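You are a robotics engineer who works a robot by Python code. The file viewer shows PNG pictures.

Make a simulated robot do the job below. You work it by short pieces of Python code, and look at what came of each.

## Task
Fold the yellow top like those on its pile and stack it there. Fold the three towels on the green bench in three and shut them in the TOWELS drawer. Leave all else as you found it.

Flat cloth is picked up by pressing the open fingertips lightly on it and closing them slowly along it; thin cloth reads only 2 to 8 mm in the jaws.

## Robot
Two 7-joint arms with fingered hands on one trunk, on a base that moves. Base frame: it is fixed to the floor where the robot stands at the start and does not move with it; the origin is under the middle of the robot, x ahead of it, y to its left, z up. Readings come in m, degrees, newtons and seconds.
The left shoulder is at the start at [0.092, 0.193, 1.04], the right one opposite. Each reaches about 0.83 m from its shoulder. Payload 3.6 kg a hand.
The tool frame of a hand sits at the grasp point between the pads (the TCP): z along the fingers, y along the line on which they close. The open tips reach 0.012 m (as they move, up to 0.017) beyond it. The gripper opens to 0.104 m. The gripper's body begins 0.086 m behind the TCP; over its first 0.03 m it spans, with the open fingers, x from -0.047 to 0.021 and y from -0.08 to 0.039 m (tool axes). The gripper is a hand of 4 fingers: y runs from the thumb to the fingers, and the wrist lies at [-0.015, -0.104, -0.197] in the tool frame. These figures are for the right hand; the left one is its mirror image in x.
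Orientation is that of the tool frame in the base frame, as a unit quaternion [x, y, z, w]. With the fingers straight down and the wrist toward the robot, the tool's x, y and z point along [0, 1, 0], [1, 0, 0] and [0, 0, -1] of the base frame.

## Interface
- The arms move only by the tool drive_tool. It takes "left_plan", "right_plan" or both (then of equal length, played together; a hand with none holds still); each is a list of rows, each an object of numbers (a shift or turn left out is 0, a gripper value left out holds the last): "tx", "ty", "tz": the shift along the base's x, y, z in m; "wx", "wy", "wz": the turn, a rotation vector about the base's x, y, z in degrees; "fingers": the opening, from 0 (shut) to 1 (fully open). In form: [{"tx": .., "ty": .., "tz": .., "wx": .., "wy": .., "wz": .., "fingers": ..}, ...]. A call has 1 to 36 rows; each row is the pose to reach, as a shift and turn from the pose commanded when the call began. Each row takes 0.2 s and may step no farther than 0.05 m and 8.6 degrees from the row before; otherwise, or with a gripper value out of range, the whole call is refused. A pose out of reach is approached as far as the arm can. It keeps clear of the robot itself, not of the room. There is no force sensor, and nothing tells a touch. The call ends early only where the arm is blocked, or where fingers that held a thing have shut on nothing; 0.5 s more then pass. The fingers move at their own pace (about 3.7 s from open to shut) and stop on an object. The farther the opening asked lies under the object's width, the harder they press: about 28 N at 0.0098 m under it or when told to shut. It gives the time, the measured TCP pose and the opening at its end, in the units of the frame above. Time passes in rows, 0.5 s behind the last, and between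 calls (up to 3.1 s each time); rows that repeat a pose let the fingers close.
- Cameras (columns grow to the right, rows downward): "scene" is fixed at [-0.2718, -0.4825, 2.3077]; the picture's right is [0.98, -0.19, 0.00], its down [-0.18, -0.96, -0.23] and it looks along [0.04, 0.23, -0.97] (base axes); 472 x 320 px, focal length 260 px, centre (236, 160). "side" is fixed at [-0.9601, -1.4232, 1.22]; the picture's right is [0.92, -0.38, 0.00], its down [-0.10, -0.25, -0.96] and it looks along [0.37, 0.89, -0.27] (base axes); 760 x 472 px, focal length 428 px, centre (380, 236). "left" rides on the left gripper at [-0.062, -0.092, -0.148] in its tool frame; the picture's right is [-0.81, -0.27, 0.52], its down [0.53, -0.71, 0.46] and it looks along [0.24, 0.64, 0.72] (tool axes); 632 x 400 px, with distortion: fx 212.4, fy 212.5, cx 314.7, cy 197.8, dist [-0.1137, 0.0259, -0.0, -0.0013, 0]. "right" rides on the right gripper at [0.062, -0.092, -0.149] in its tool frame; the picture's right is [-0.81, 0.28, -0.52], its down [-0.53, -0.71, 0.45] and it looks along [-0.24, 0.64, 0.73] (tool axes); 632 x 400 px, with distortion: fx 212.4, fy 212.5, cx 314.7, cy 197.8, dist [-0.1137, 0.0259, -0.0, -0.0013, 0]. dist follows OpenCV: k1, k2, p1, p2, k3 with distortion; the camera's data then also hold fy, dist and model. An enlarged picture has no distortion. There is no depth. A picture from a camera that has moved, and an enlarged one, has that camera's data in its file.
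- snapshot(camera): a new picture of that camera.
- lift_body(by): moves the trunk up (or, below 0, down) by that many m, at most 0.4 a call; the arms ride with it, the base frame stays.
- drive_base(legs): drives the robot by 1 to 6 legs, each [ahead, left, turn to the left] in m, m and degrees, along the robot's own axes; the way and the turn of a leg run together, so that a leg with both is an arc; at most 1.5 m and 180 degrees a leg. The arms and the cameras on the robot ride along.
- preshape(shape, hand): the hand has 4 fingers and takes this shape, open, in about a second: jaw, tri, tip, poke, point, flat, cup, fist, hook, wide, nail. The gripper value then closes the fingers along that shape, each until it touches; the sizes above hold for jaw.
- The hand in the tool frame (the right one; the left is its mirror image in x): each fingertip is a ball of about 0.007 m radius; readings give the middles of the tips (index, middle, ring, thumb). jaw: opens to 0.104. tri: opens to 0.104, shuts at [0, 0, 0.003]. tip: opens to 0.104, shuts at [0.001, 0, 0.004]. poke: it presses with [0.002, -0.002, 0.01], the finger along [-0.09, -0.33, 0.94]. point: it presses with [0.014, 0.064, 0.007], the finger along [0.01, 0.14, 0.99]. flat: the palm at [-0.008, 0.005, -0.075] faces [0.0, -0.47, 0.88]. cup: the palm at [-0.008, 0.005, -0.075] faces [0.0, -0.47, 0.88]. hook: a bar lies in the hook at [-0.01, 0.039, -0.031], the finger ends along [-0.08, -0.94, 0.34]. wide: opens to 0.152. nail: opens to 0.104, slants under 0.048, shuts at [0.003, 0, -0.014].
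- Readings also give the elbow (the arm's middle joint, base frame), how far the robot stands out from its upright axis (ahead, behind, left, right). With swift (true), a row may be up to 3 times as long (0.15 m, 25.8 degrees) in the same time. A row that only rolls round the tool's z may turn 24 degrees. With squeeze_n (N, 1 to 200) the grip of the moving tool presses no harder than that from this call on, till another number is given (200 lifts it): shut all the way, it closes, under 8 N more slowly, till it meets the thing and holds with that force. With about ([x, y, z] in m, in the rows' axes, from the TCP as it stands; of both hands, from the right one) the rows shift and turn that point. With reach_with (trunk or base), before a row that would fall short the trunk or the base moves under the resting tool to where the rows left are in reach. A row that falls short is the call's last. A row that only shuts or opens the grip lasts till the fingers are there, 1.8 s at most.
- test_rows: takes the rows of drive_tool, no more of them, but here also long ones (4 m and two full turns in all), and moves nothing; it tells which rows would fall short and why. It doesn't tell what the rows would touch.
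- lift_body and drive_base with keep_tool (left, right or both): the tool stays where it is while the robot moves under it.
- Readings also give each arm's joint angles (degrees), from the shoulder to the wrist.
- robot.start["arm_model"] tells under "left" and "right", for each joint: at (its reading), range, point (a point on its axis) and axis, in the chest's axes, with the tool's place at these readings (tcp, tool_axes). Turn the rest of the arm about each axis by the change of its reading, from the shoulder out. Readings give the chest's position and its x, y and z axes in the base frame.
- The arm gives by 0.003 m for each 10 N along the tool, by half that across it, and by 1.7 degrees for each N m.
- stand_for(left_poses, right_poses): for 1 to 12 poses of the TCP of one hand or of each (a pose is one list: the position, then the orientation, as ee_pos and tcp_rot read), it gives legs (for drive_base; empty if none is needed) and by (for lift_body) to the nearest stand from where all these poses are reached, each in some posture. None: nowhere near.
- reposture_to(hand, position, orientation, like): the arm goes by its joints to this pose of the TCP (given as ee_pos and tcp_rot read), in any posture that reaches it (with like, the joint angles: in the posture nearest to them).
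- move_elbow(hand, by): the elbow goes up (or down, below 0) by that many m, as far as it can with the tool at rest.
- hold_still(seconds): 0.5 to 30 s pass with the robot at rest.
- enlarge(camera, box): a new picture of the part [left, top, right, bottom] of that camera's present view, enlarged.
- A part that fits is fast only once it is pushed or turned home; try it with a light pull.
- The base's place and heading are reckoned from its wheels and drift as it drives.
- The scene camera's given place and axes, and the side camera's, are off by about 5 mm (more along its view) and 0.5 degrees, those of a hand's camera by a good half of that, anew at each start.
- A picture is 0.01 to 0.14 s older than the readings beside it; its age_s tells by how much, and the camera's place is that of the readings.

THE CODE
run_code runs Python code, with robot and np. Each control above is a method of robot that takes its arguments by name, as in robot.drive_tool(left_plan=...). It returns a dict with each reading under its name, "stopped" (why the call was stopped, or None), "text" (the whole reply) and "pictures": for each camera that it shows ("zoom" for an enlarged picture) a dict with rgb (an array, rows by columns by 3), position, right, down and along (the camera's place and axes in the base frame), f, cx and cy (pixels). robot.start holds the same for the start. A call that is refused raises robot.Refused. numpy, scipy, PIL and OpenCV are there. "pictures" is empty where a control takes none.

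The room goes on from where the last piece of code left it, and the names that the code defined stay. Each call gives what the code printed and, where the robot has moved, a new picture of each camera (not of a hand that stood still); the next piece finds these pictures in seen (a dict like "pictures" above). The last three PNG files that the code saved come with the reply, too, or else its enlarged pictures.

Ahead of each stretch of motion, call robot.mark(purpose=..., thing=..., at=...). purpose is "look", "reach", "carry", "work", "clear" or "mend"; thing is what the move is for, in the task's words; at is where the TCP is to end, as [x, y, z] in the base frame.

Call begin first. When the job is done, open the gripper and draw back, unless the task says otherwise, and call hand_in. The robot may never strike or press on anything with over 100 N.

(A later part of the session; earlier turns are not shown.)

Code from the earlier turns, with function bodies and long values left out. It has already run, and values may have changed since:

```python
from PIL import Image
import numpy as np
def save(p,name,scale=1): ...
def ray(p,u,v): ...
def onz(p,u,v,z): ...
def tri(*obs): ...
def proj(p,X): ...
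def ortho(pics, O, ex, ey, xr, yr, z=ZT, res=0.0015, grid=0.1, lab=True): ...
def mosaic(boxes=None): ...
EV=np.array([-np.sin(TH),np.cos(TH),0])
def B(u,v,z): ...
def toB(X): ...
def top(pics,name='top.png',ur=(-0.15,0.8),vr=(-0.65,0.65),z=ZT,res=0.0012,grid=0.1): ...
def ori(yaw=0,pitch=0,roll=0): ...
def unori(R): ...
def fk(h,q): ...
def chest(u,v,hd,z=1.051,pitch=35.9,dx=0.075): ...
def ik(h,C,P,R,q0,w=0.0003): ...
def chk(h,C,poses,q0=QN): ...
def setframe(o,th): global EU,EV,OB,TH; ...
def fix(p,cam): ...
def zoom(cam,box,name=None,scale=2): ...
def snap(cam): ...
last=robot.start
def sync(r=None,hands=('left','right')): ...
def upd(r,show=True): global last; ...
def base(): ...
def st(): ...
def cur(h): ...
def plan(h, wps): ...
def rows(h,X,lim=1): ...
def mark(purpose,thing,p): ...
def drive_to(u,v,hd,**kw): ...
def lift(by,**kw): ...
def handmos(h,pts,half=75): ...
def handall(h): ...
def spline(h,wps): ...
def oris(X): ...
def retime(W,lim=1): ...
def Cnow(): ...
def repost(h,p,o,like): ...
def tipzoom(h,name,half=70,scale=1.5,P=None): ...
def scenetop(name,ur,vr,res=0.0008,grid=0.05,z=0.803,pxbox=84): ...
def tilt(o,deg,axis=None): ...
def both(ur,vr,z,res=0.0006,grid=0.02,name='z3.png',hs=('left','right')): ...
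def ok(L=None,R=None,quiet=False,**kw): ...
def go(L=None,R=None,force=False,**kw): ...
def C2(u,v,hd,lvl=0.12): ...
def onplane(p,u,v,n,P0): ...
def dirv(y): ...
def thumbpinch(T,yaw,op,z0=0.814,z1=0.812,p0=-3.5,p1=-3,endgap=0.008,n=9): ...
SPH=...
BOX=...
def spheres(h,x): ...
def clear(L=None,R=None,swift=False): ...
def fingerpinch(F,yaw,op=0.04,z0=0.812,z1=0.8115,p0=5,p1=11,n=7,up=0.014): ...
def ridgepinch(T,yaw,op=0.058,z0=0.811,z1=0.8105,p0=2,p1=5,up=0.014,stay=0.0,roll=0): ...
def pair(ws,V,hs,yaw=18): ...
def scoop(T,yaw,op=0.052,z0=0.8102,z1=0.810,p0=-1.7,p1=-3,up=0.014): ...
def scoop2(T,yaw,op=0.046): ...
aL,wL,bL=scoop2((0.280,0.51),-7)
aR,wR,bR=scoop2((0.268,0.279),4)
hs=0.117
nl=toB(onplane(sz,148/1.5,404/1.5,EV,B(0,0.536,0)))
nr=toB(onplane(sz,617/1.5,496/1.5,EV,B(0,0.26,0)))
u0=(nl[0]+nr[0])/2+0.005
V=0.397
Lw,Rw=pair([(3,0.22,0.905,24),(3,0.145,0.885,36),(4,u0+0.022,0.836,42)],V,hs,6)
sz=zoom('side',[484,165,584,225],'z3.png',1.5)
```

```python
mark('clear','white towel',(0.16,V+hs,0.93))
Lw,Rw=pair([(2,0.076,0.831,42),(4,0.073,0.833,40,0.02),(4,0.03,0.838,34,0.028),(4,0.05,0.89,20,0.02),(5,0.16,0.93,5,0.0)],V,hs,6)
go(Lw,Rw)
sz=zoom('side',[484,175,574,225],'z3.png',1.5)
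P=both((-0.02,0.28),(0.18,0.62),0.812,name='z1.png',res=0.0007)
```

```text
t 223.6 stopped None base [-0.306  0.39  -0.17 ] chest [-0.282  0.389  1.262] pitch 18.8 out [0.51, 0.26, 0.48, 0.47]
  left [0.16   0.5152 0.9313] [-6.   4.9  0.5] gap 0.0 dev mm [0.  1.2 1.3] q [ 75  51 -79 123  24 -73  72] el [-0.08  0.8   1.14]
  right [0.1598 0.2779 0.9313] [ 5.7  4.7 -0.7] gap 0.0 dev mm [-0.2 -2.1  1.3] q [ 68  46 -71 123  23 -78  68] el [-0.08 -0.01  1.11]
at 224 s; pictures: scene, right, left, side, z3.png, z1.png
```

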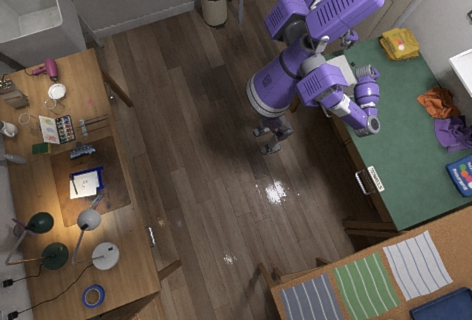

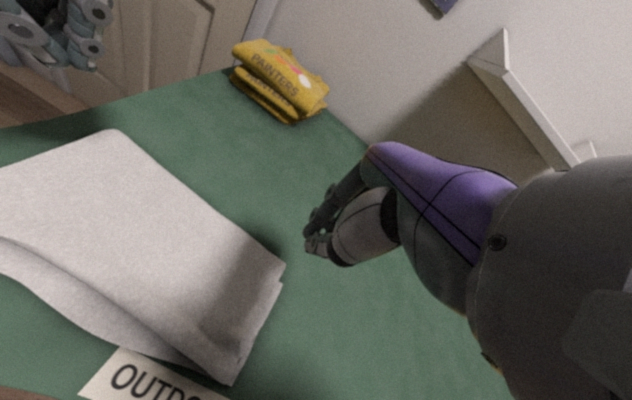

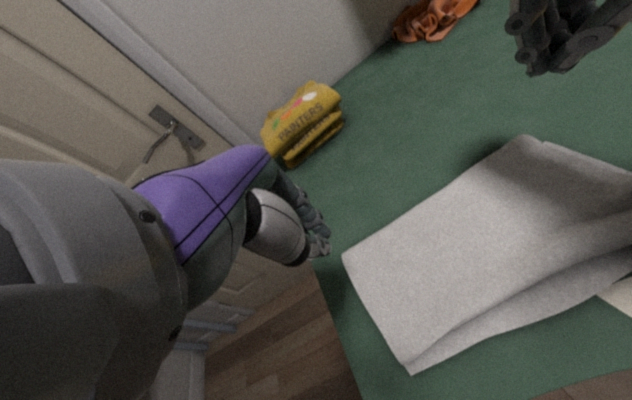

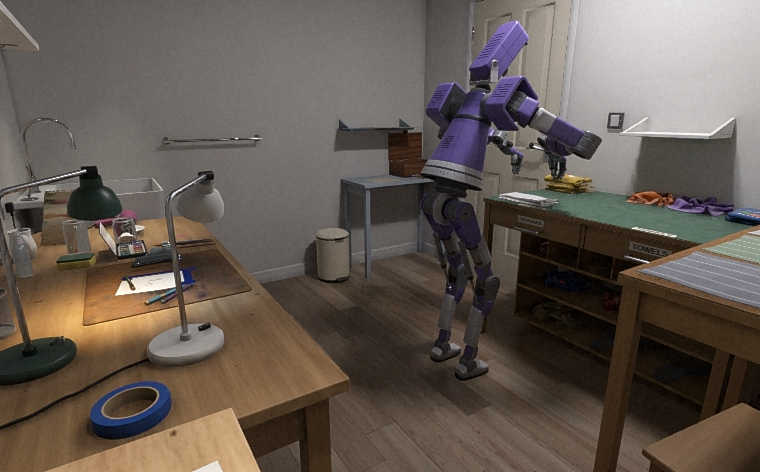

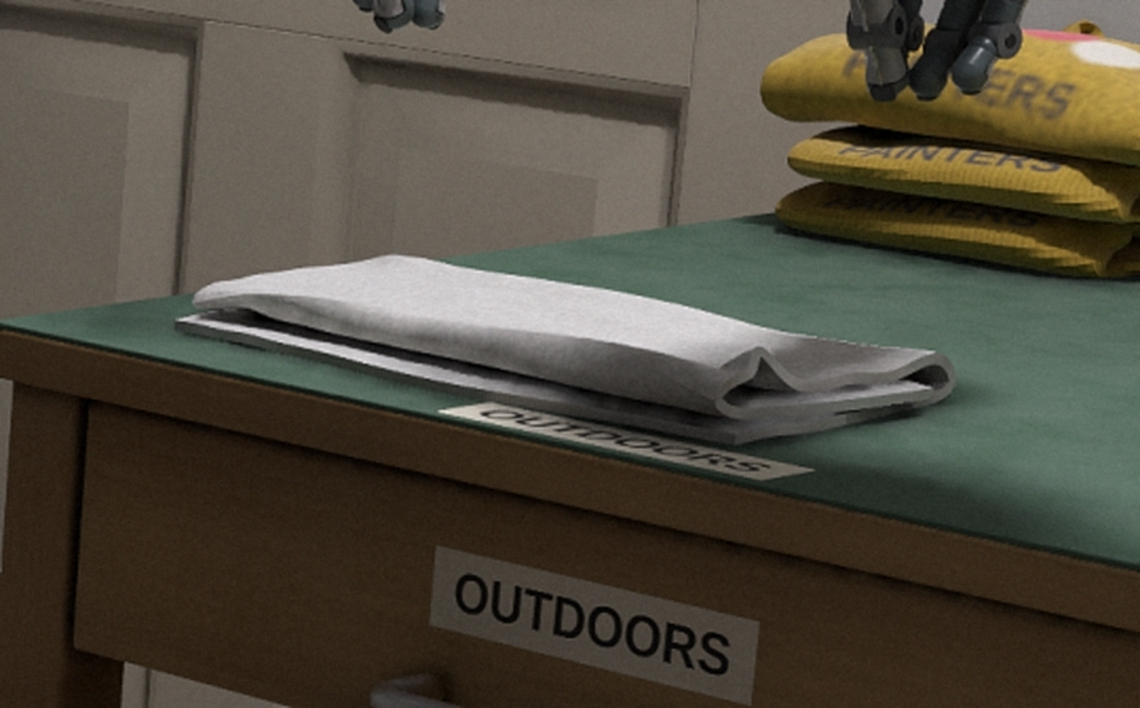

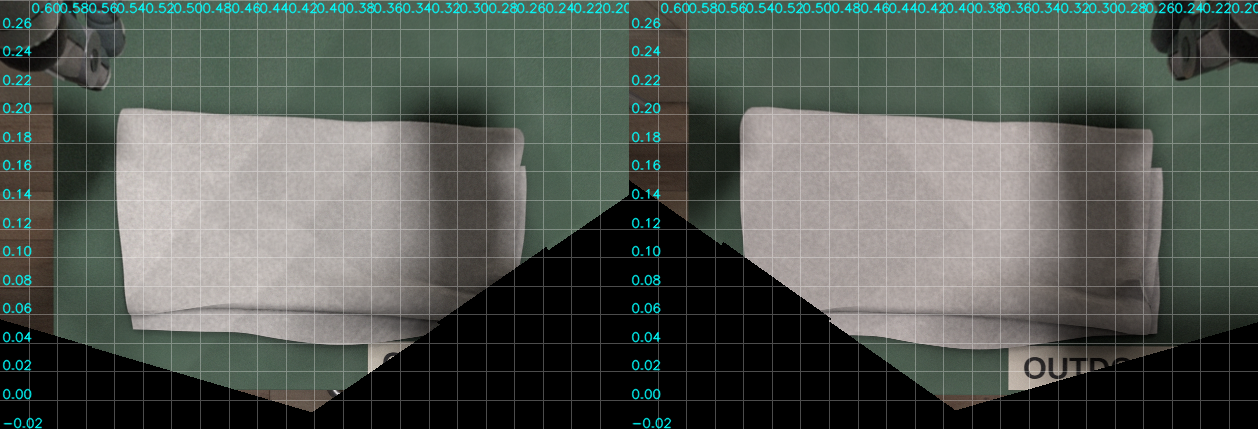

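```python
mark('reach','orange towel',(0.53,0.09,0.812))
drive_to(-0.135,0.04,0)
P=both((0.42,0.72),(-0.18,0.2),0.805,name='z1.png',res=0.0006)
oa=tipzoom('left',None,45,P=(0.57,0.02,0.82));ob=tipzoom('right',None,45,P=(0.57,0.02,0.82))
Image.fromarray(np.hstack([oa['rgb'],ob['rgb']])).resize((1580,500)).save('z2.png')
so=zoom('side',[620,178,690,218],'z3.png',1.5)
```

```text
t 227.5 stopped None base [-0.137  0.044  0.03 ] chest [-0.11   0.041  1.262] pitch 18.8 out [0.51, 0.26, 0.48, 0.47]
  left [0.3317 0.1674 0.9311] [-5.8  5.   0.6] gap 0.0 dev mm [0. 0. 0.] q [ 75  51 -79 124  24 -73  72] el [0.09 0.46 1.14]
  right [ 0.3316 -0.07    0.9309] [ 5.7  4.8 -0.6] gap 0.0 dev mm [0. 0. 0.] q [ 68  46 -71 123  22 -78  68] el [ 0.09 -0.36  1.11]
at 227 s; pictures: scene, right, left, side, z1.png, z2.png, z3.png
```

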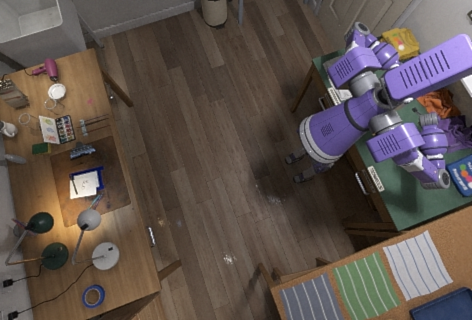

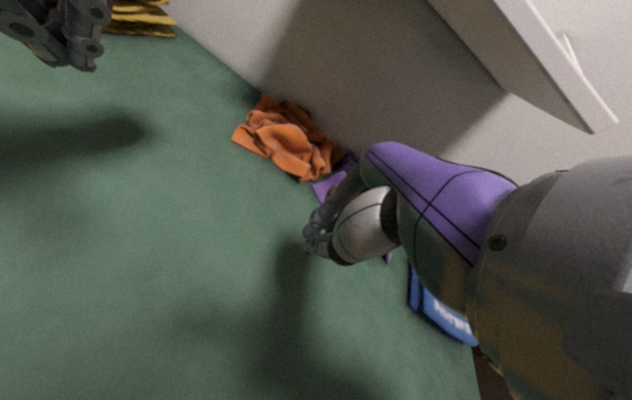

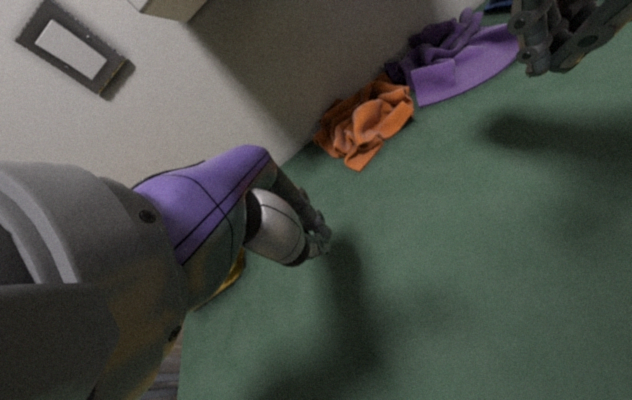

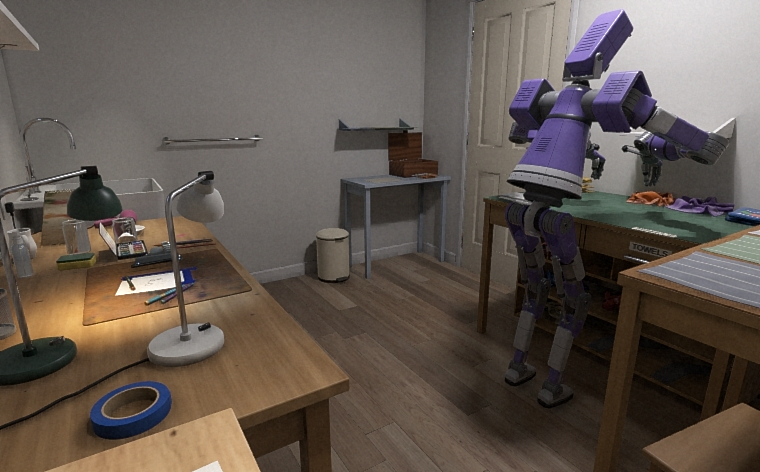

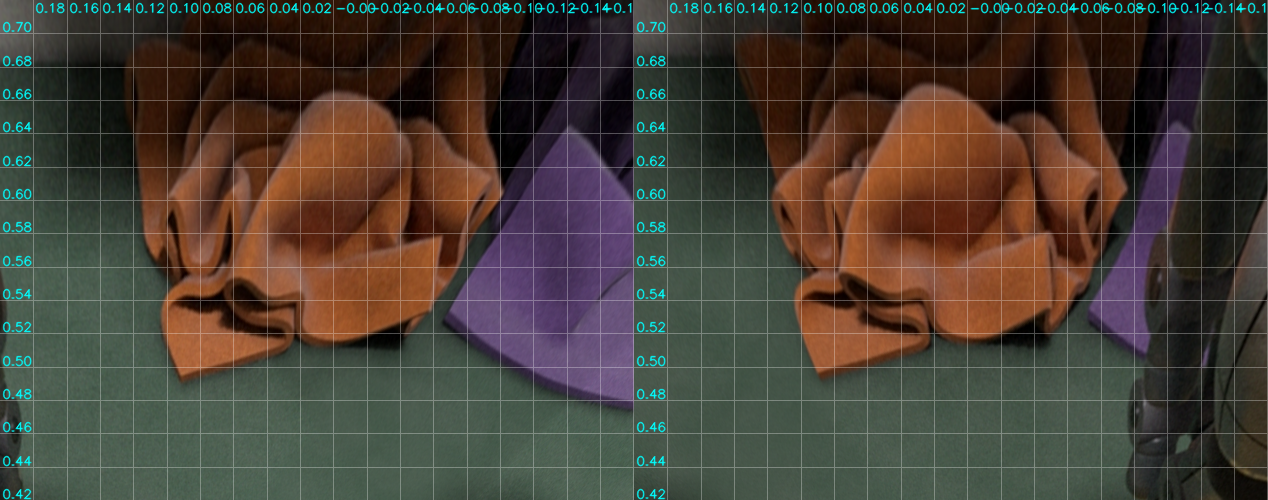

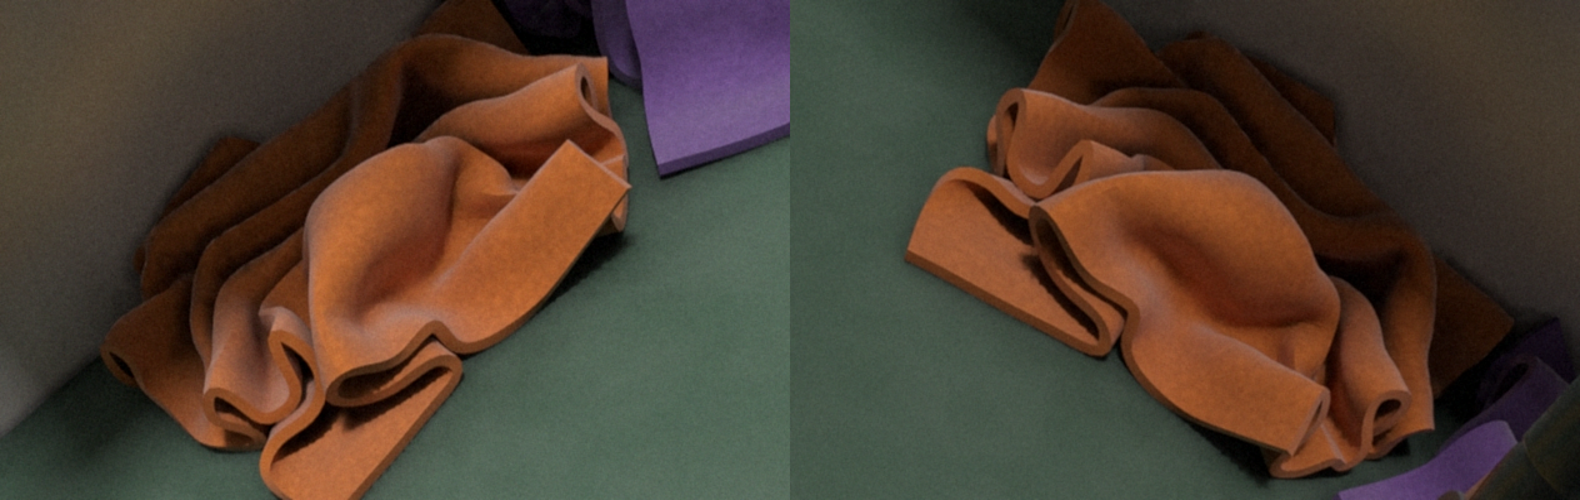

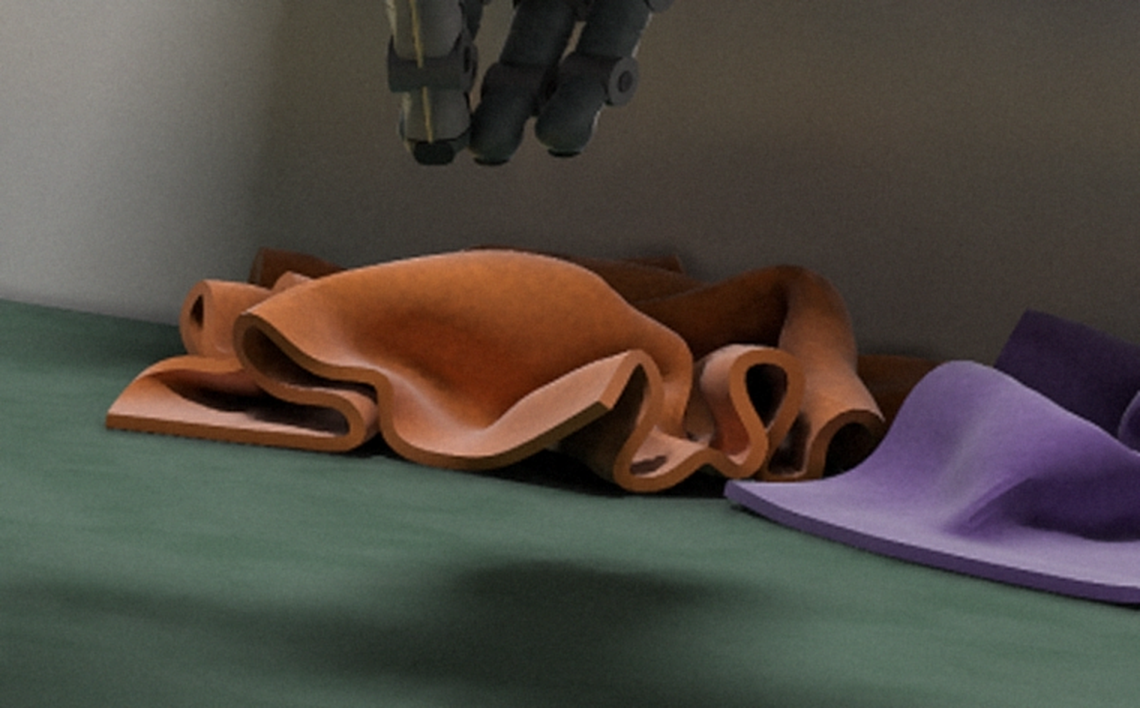

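```python
st()
```

```text
t 227.5 stopped None base [-0.137  0.044  0.03 ] chest [-0.11   0.041  1.262] pitch 18.8 out [0.51, 0.26, 0.48, 0.47]
  left [0.3317 0.1674 0.9311] [-5.8  5.   0.6] gap 0.0 dev mm [0. 0. 0.] q [ 75  51 -79 124  24 -73  72] el [0.09 0.46 1.14]
  right [ 0.3316 -0.07    0.9309] [ 5.7  4.8 -0.6] gap 0.0 dev mm [0. 0. 0.] q [ 68  46 -71 123  22 -78  68] el [ 0.09 -0.36  1.11]
at 227 s; pictures: none, as the robot has not moved
```

```python
P=both((0.38,0.70),(-0.36,0.22),0.803,0.0008,name='z1.png')
Ps=scenetop('z2.png',(-0.1,0.72),(-0.6,0.62),res=0.0012)
s=zoom('side',[380,150,640,310],'z3.png',2)
```

```text
at 227 s; pictures: z1.png, z2.png, z3.png
```

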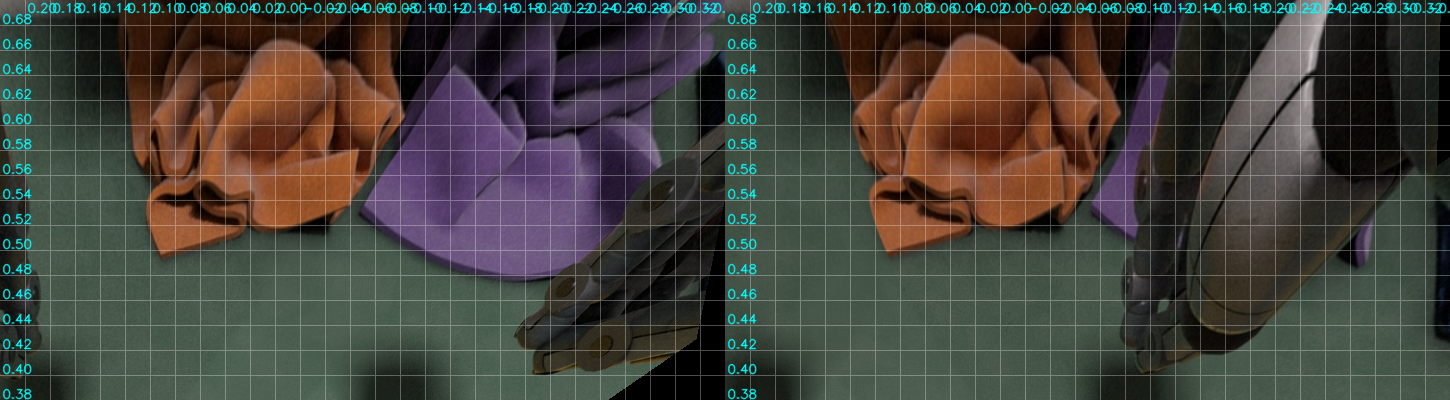

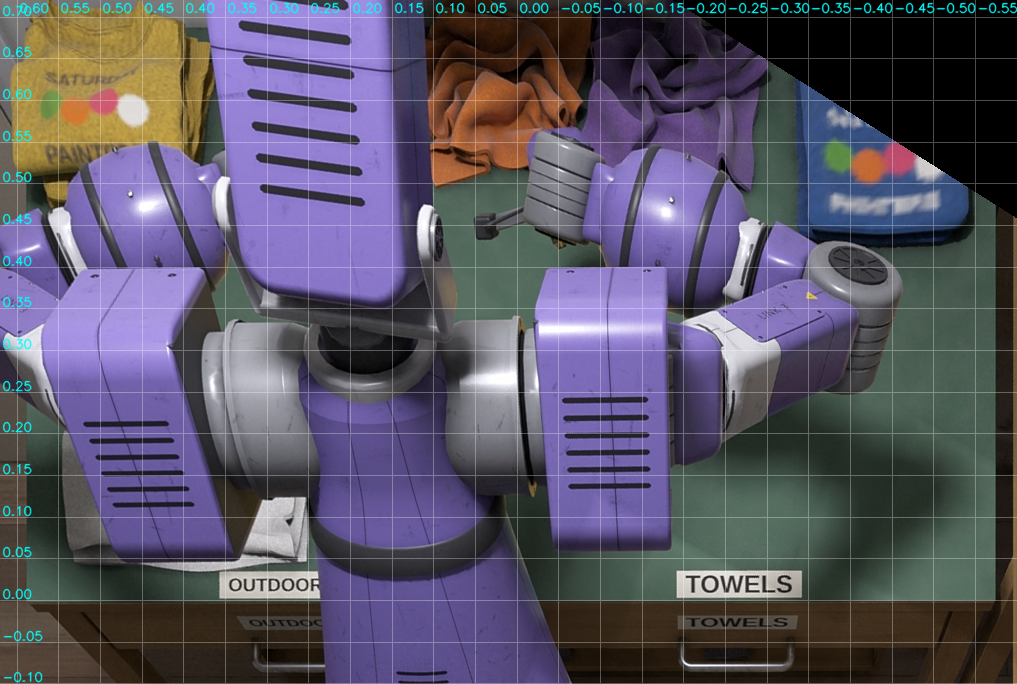

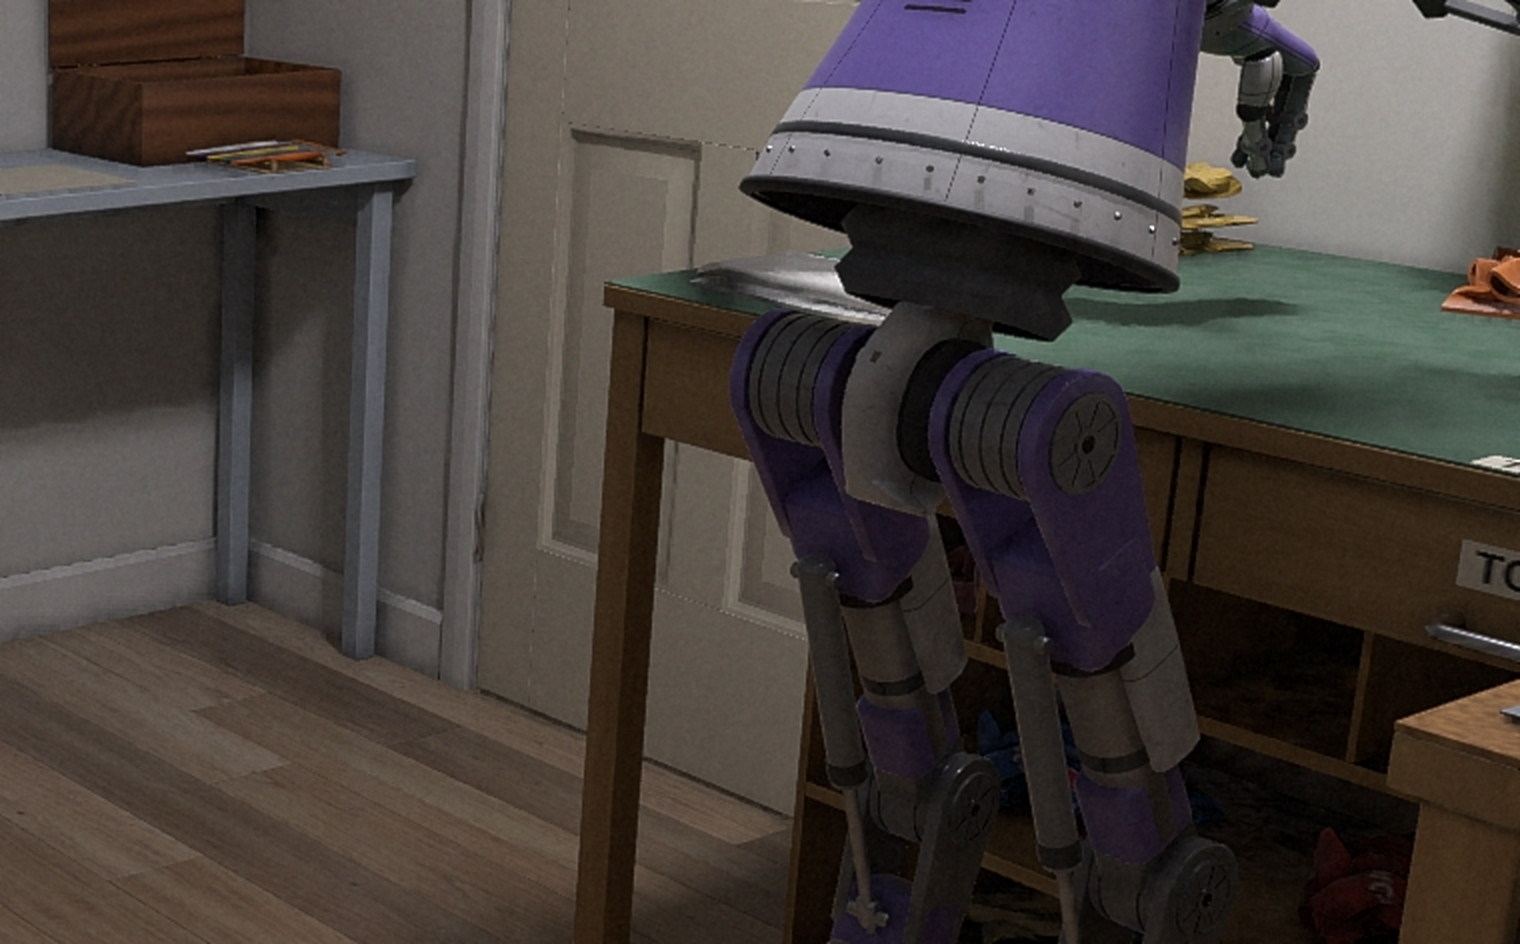

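```python
oa=tipzoom('left','z1.png',half=45,scale=2,P=(0.53,0.03,0.815))
ob=tipzoom('right','z2.png',half=45,scale=2,P=(0.53,0.03,0.815))
sp=snap('side');u,v=proj(sp,B(0.55,-0.02,0.82));so=zoom('side',[u-63,v-40,u+63,v+40],'z3.png',2)
print(oa['rgb'].shape,so['rgb'].shape)
print(BOX)
```

```text
(396, 632, 3) (472, 760, 3)
{'shelf': ((0.47, 0.75), (-0.22, 0.16), (1.115, 1.145)), 'brkL': ((0.52, 0.75), (0.13, 0.16), (1.14, 1.22)), 'brkR': ((0.52, 0.75), (-0.22, -0.18), (1.14, 1.22)), 'wall': ((0.69, 1), (-2, 2), (0, 3)), 'bench': ((0, 0.7), (-0.58, 0.59), (0.65, 0.8)), 'cork': ((-0.8, 0.7), (-1.3, -0.575), (0.8, 0.9))}
at 227 s; pictures: z1.png, z2.png, z3.png
```

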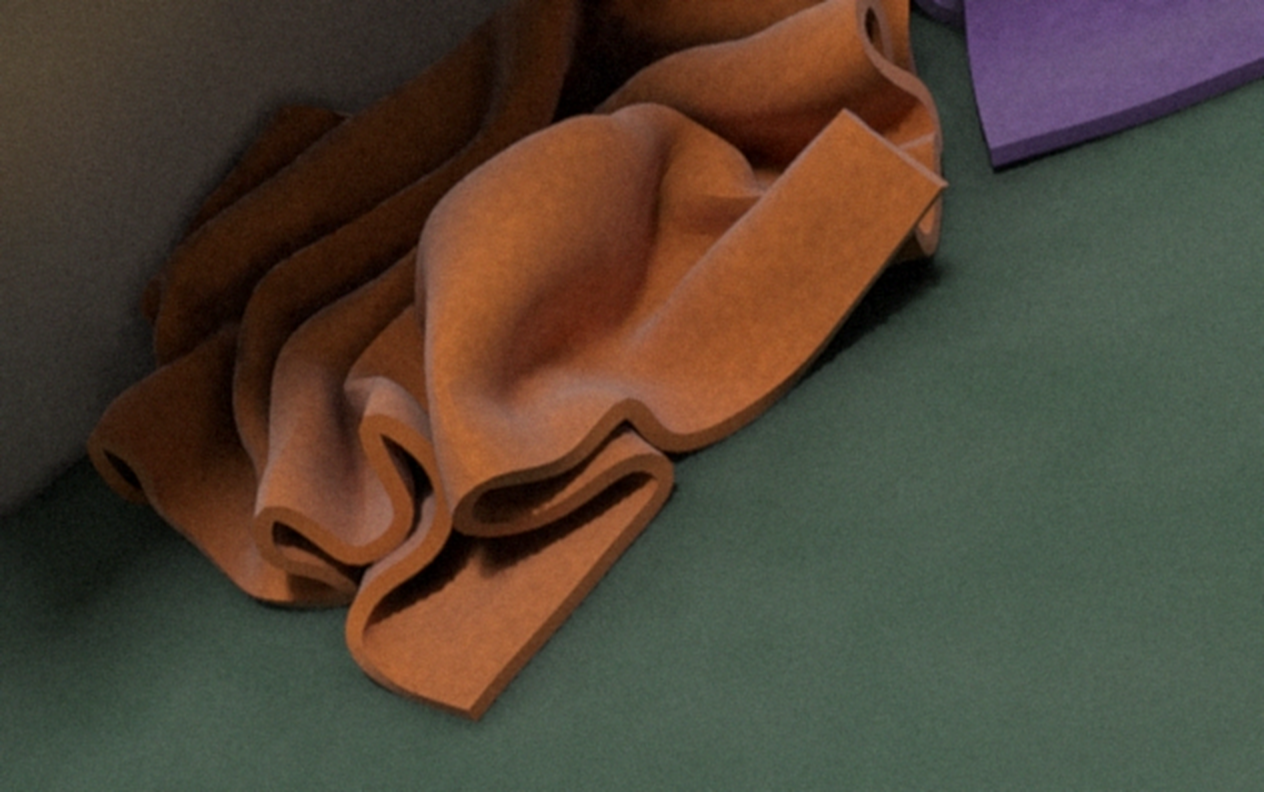

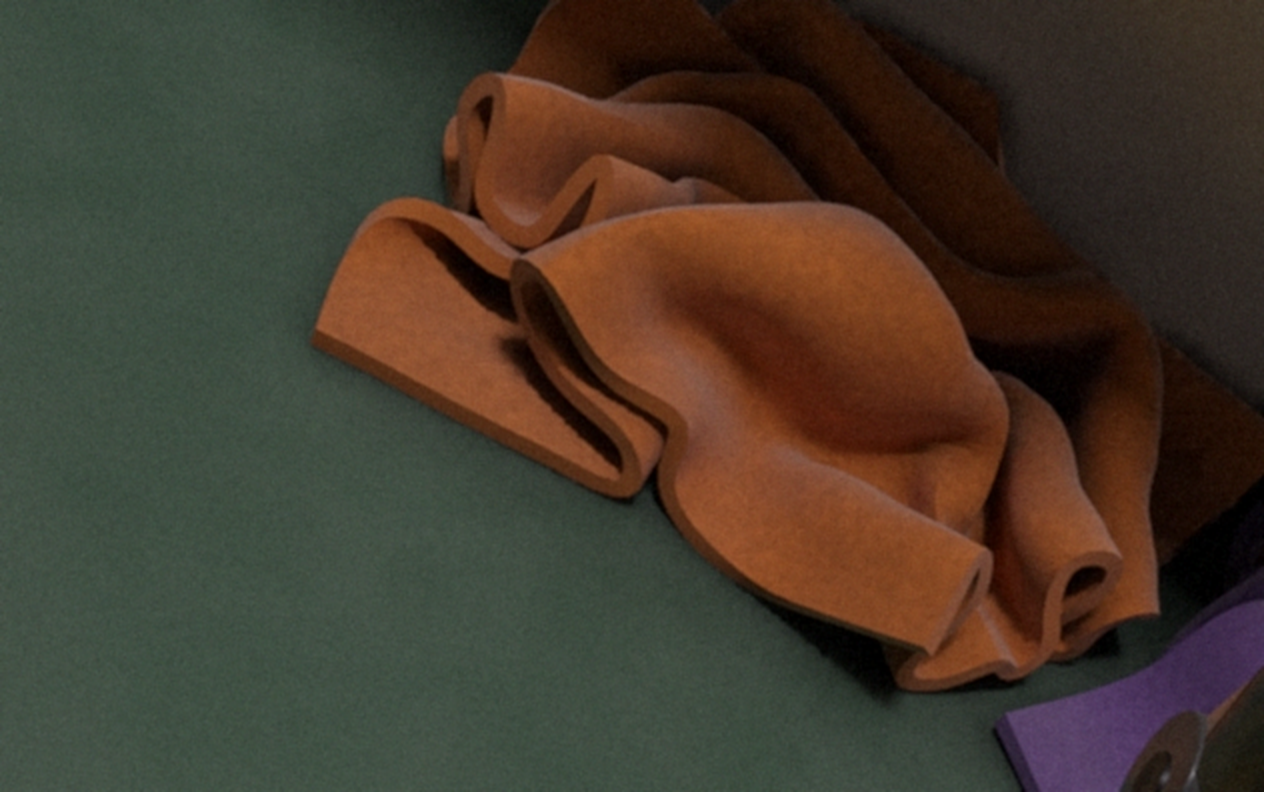

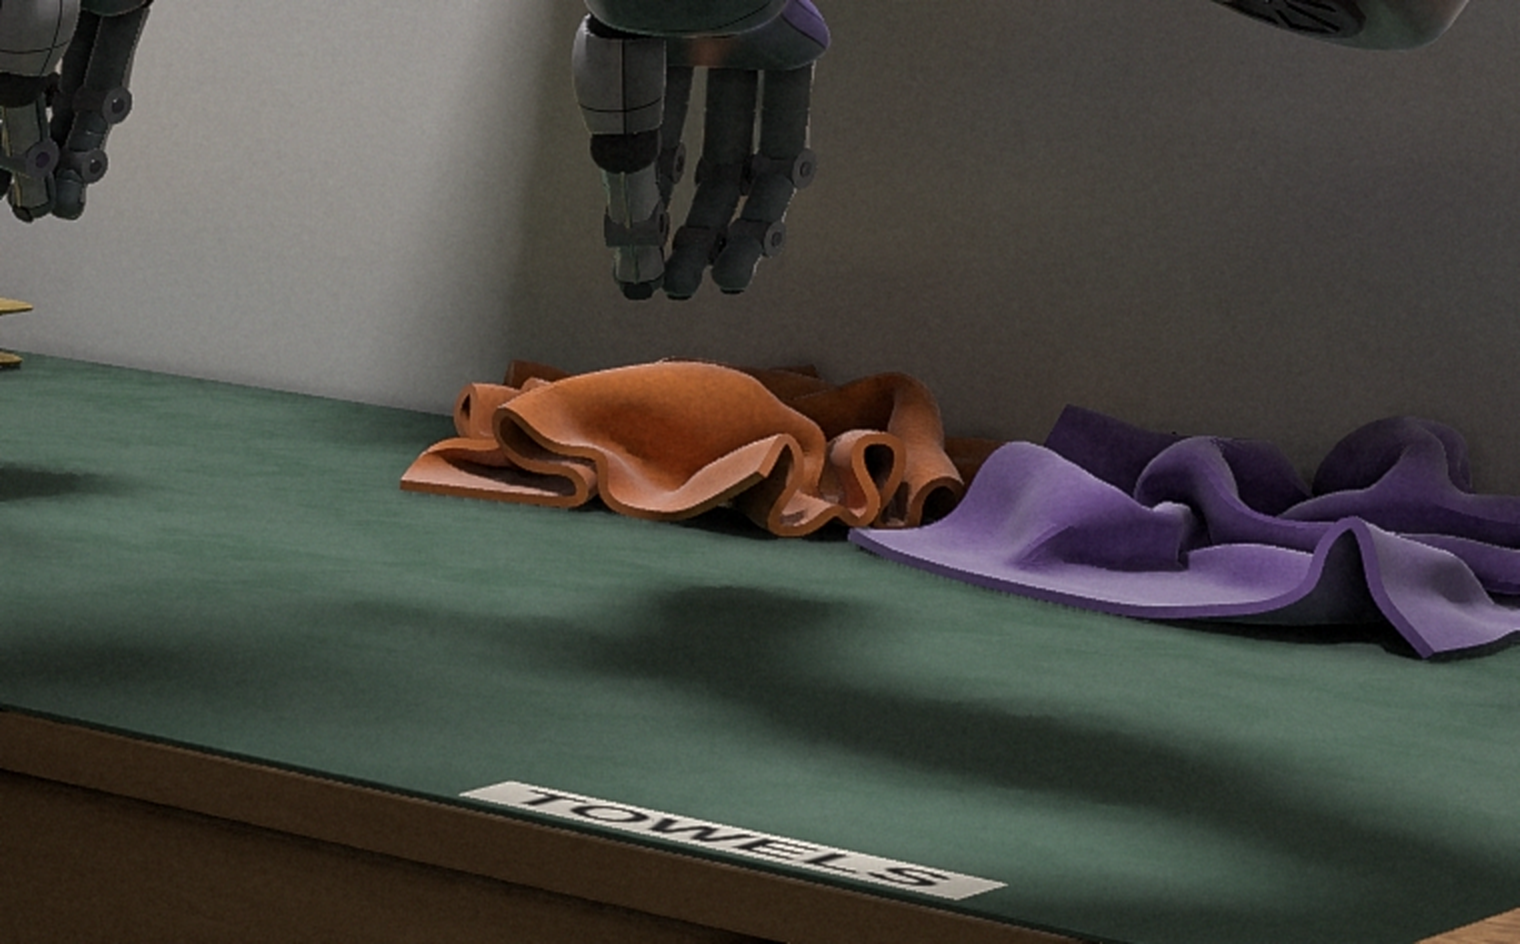

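```python
def T3(a,b,c=None):
    obs=[(oa,a[0]/2,a[1]/2),(ob,b[0]/2,b[1]/2)]
    X,e=tri(*obs);print('hands',toB(X).round(4),e,end=' ')
    if c is not None:
        X,e=tri(*(obs+[(so,c[0]/2,c[1]/2)]));print('all',toB(X).round(4),e,end='')
    print()
T3((945,184),(930,652),(765,475))
T3((847,110),(985,550),(788,435))
T3((475,712),(317,333),(402,482))
T3((672,470),(640,470),(590,490))
T3((470,500),(520,262),(503,410))
T3((627,403),(676,410),(603,450))
T3((995,152),(1003,715),(852,532))
print(SPH)
print(last['left_ee_pos'],[k for k in last.keys()])
```

```text
hands [ 0.5153 -0.0476  0.8217] [0.0004, 0.0004] all [ 0.5031 -0.0425  0.8305] [0.0014, 0.0042, 0.0036]
hands [ 0.5362 -0.0439  0.8366] [0.0006, 0.0006] all [ 0.5236 -0.039   0.8444] [0.0013, 0.0042, 0.0038]
hands [0.4983 0.0906 0.8014] [0.001, 0.001] all [0.4922 0.0919 0.8056] [0.0008, 0.0039, 0.0046]
hands [0.5175 0.0251 0.8068] [0.0027, 0.0027] all [0.5109 0.0269 0.8114] [0.0016, 0.0045, 0.0032]
hands [0.5144 0.0655 0.8359] [0.001, 0.001] all [0.5096 0.0664 0.8387] [0.0002, 0.0027, 0.0027]
hands [0.5224 0.0259 0.8239] [0.0013, 0.0013] all [0.5164 0.0274 0.8276] [0.0004, 0.0032, 0.0029]
hands [ 0.5389 -0.0729  0.8002] [0.0006, 0.0006] all [ 0.5266 -0.0673  0.8091] [0.0012, 0.004, 0.0035]
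[((-0.015, -0.104, -0.197), 0.062), ((-0.012, -0.07, -0.155), 0.045), ((-0.012, 0, -0.1), 0.04), ((-0.012, 0.035, -0.062), 0.036), ((0.062, -0.092, -0.149), 0.027), ((0, -0.04, -0.06), 0.025)]
[0.8134, 0.0957, 0.9311] ['stopped', 'text', 'time_s', 'left_ee_pos', 'left_tcp_rot', 'left_finger_gap', 'left_shape', 'left_fingertips', 'left_joint angles', 'left_elbow', 'right_ee_pos', 'right_tcp_rot', 'right_finger_gap', 'right_shape', 'right_fingertips', 'right_joint angles', 'right_elbow', 'trunk travel left (down, up)', 'robot x, y, heading', 'stands out', 'chest position', 'chest axes', 'pictures']
at 227 s; pictures: none, as the robot has not moved
```

```python
L=[(4,(0.455,0.115,0.875),(-12,6,-4),0),(3,(0.503,0.089,0.832),(-15,6,-6),0)]
R=[(4,(0.465,-0.042,0.895),(2,4,7),0.026),(3,(0.528,-0.028,0.860),(0,4,11),0.034)]
L2=L+[(3,(0.510,0.085,0.8103),(-15,6,-6),0)];R2=R+[(3,(0.533,-0.027,0.818),(0,4,11),0.034)]
clear(L2,R2);print(ok(L2,R2))
```

```text
clearance {('left', 'bench'): (0.038, 9), ('right', 'shelf'): (0.03, 5), ('right', 'bench'): (0.043, 9), 'hands': (0.02, 9)}
10 rows: every row is in reach
True
at 227 s; pictures: scene, side
```

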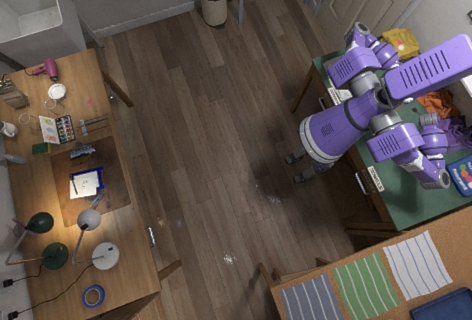

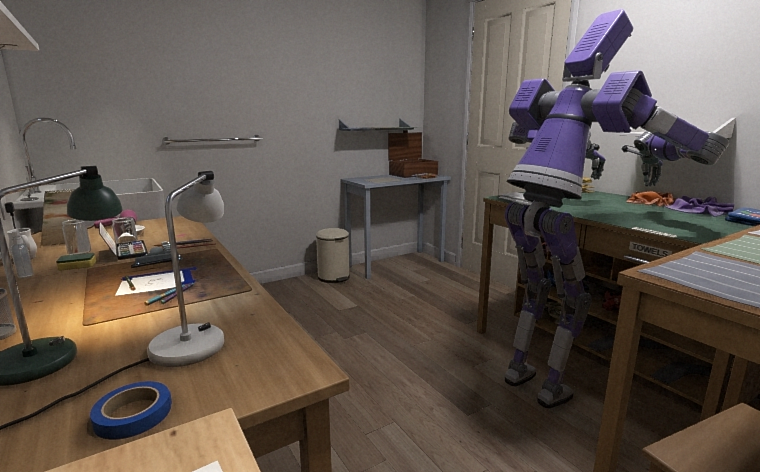

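```python
mark('reach','orange towel',(0.52,0.03,0.815))
go(L,R);st()
tipzoom('left','z1.png',half=55,scale=1.6);tipzoom('right','z2.png',half=55,scale=1.6)
sp=snap('side');u,v=proj(sp,B(0.53,0.0,0.83));so=zoom('side',[u-63,v-40,u+63,v+40],'z3.png',1.6)
```

```text
t 229.8 stopped None base [-0.137  0.044  0.03 ] chest [-0.111  0.041  1.262] pitch 18.8 out [0.72, 0.26, 0.35, 0.35]
  left [0.5028 0.0886 0.8325] [-15.3   6.2  -6.1] gap 0.0 dev mm [-0.2 -0.4  0.5] q [ 78  21 -81  61  42 -35  43] el [0.17 0.32 1.1 ]
  right [ 0.5277 -0.0278  0.8603] [ 0.3  4.3 11. ] gap 0.0316 dev mm [-0.3  0.2  0.3] q [ 75  19 -67  60  35 -45  50] el [ 0.17 -0.23  1.1 ]
t 229.8 stopped None base [-0.137  0.044  0.03 ] chest [-0.111  0.041  1.262] pitch 18.8 out [0.72, 0.26, 0.35, 0.35]
  left [0.5028 0.0886 0.8325] [-15.3   6.2  -6.1] gap 0.0 dev mm [-0.2 -0.4  0.5] q [ 78  21 -81  61  42 -35  43] el [0.17 0.32 1.1 ]
  right [ 0.5277 -0.0278  0.8603] [ 0.3  4.3 11. ] gap 0.0316 dev mm [-0.3  0.2  0.3] q [ 75  19 -67  60  35 -45  50] el [ 0.17 -0.23  1.1 ]
at 230 s; pictures: scene, right, left, side, z1.png, z2.png, z3.png
```

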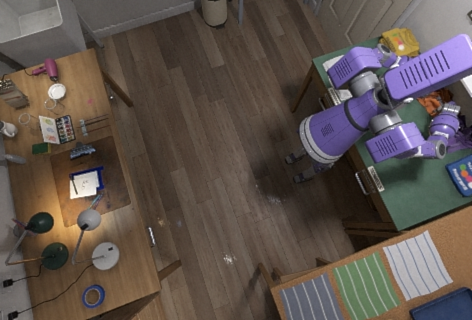

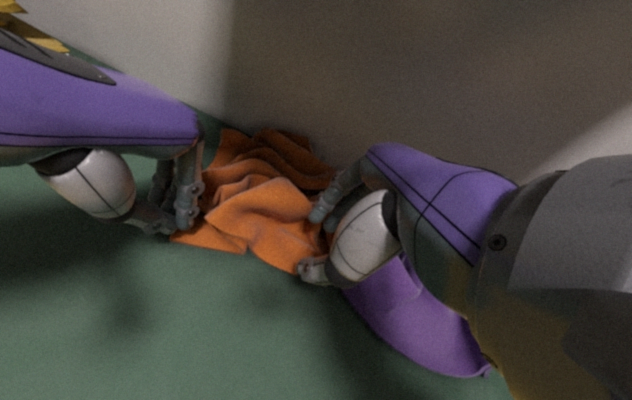

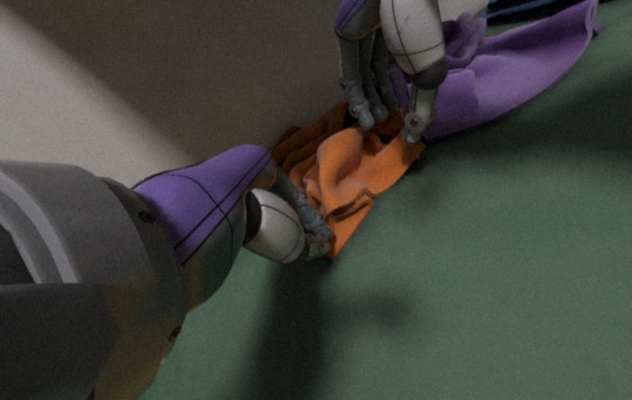

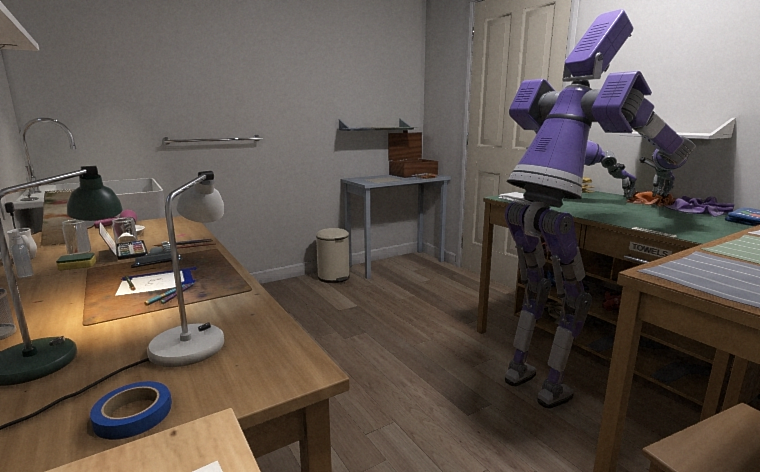

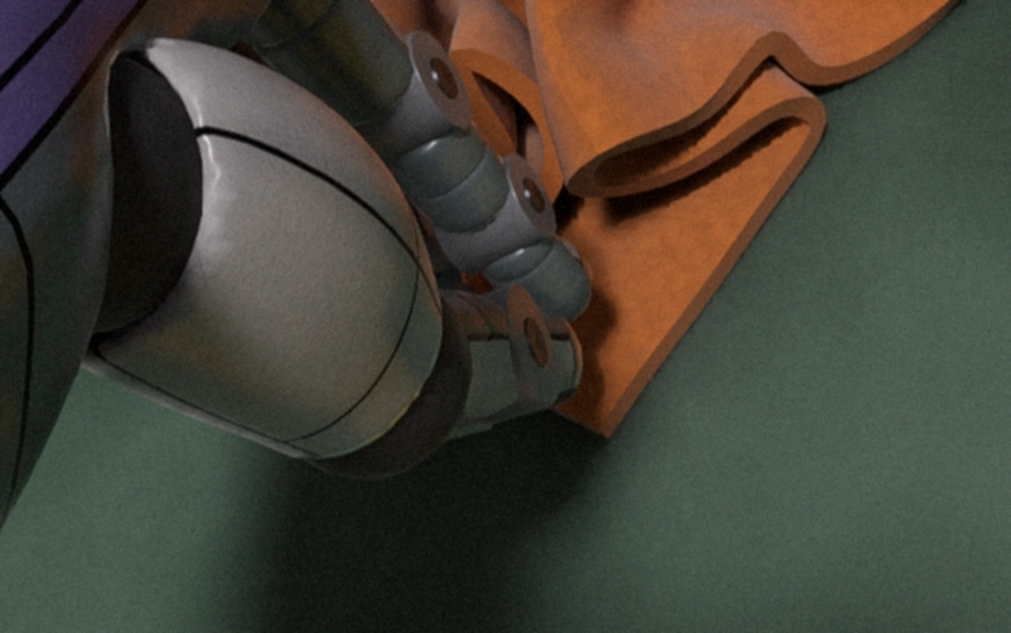

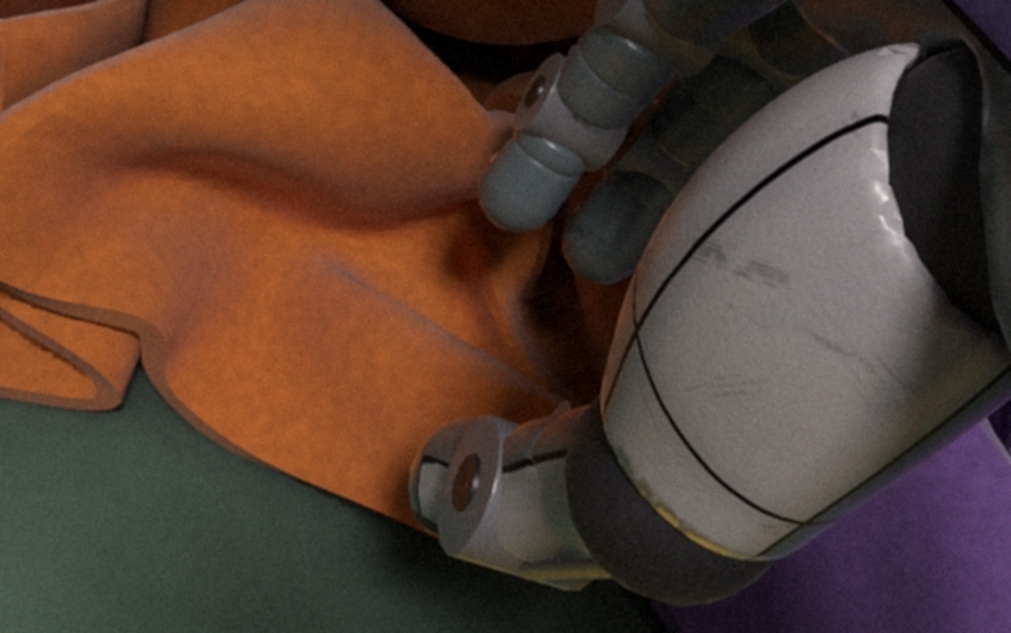

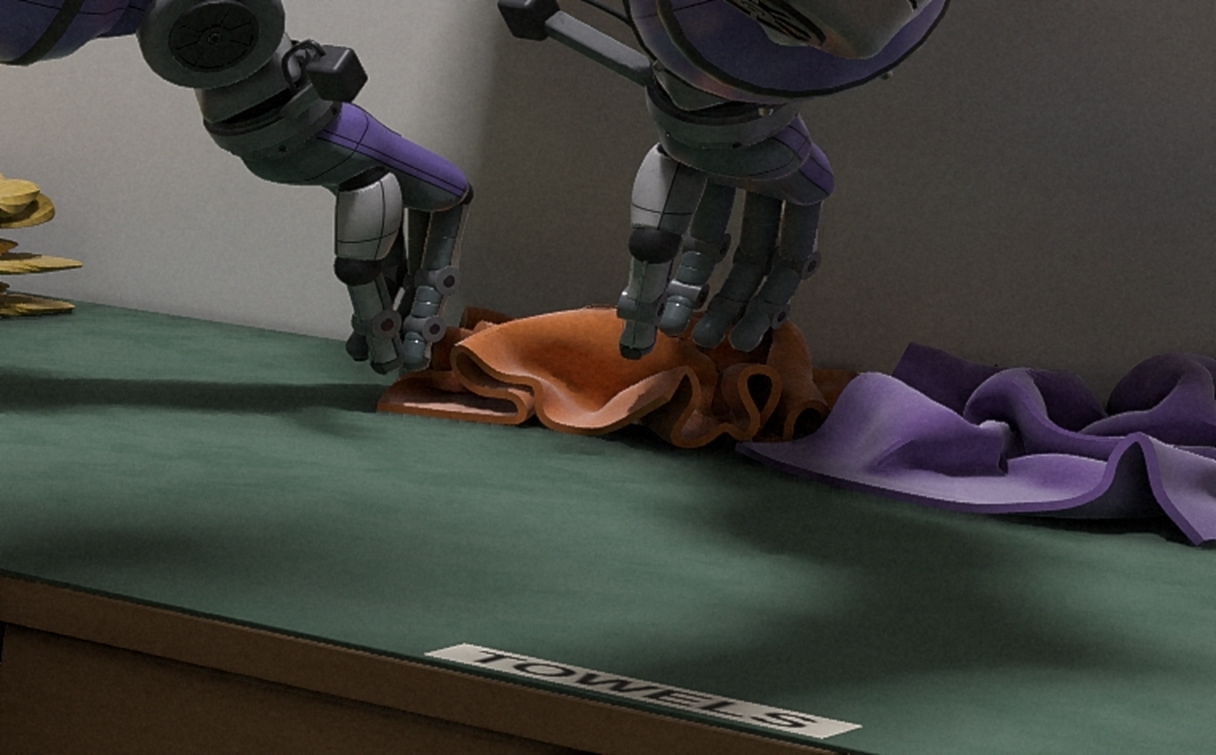

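```python
L=[(3,(0.511,0.084,0.8103),(-15,6,-6),0),(7,)]
R=[(3,(0.531,-0.025,0.821),(-3,4,11),0.034),(6,(0.527,-0.025,0.820),(-5,4,11),0),(1,)]
clear(L,R)
go(L,R,squeeze_n=20)
print(last['right_fingertips'],last['left_fingertips'])
tipzoom('left','z1.png',half=55,scale=1.6);tipzoom('right','z2.png',half=55,scale=1.6)
so=zoom('side',[u-63,v-40,u+63,v+40],'z3.png',1.6)
```

```text
clearance {('left', 'bench'): (0.038, 2), ('right', 'shelf'): (0.045, 0), ('right', 'bench'): (0.045, 9), 'hands': (0.009, 9)}
t 232.3 stopped None base [-0.137  0.044  0.03 ] chest [-0.111  0.041  1.262] pitch 18.7 out [0.71, 0.26, 0.33, 0.32]
  left [0.5111 0.0838 0.8132] [-15.3   6.3  -6. ] gap 0.0 dev mm [ 0.1 -0.2  2.9] q [ 77  17 -81  53  44 -30  39] el [0.17 0.3  1.1 ]
  right [ 0.5271 -0.0251  0.8213] [-4.6  4.3 10.9] gap 0.0122 dev mm [ 0.1 -0.1  1.3] q [ 73  15 -68  53  29 -41  58] el [ 0.16 -0.21  1.08]
[[0.0063, 0.0124, 0.0028], [-0.0114, 0.0111, 0.0032], [-0.028, 0.0104, 0.0008], [0.0013, -0.005, 0.0002]] [[-0.006, 0.0042, 0.0049], [0.0099, -0.0007, 0.0024], [0.0279, -0.0001, -0.0002], [-0.0005, -0.0012, 0.0014]]
at 232 s; pictures: scene, right, left, side, z1.png, z2.png, z3.png
```

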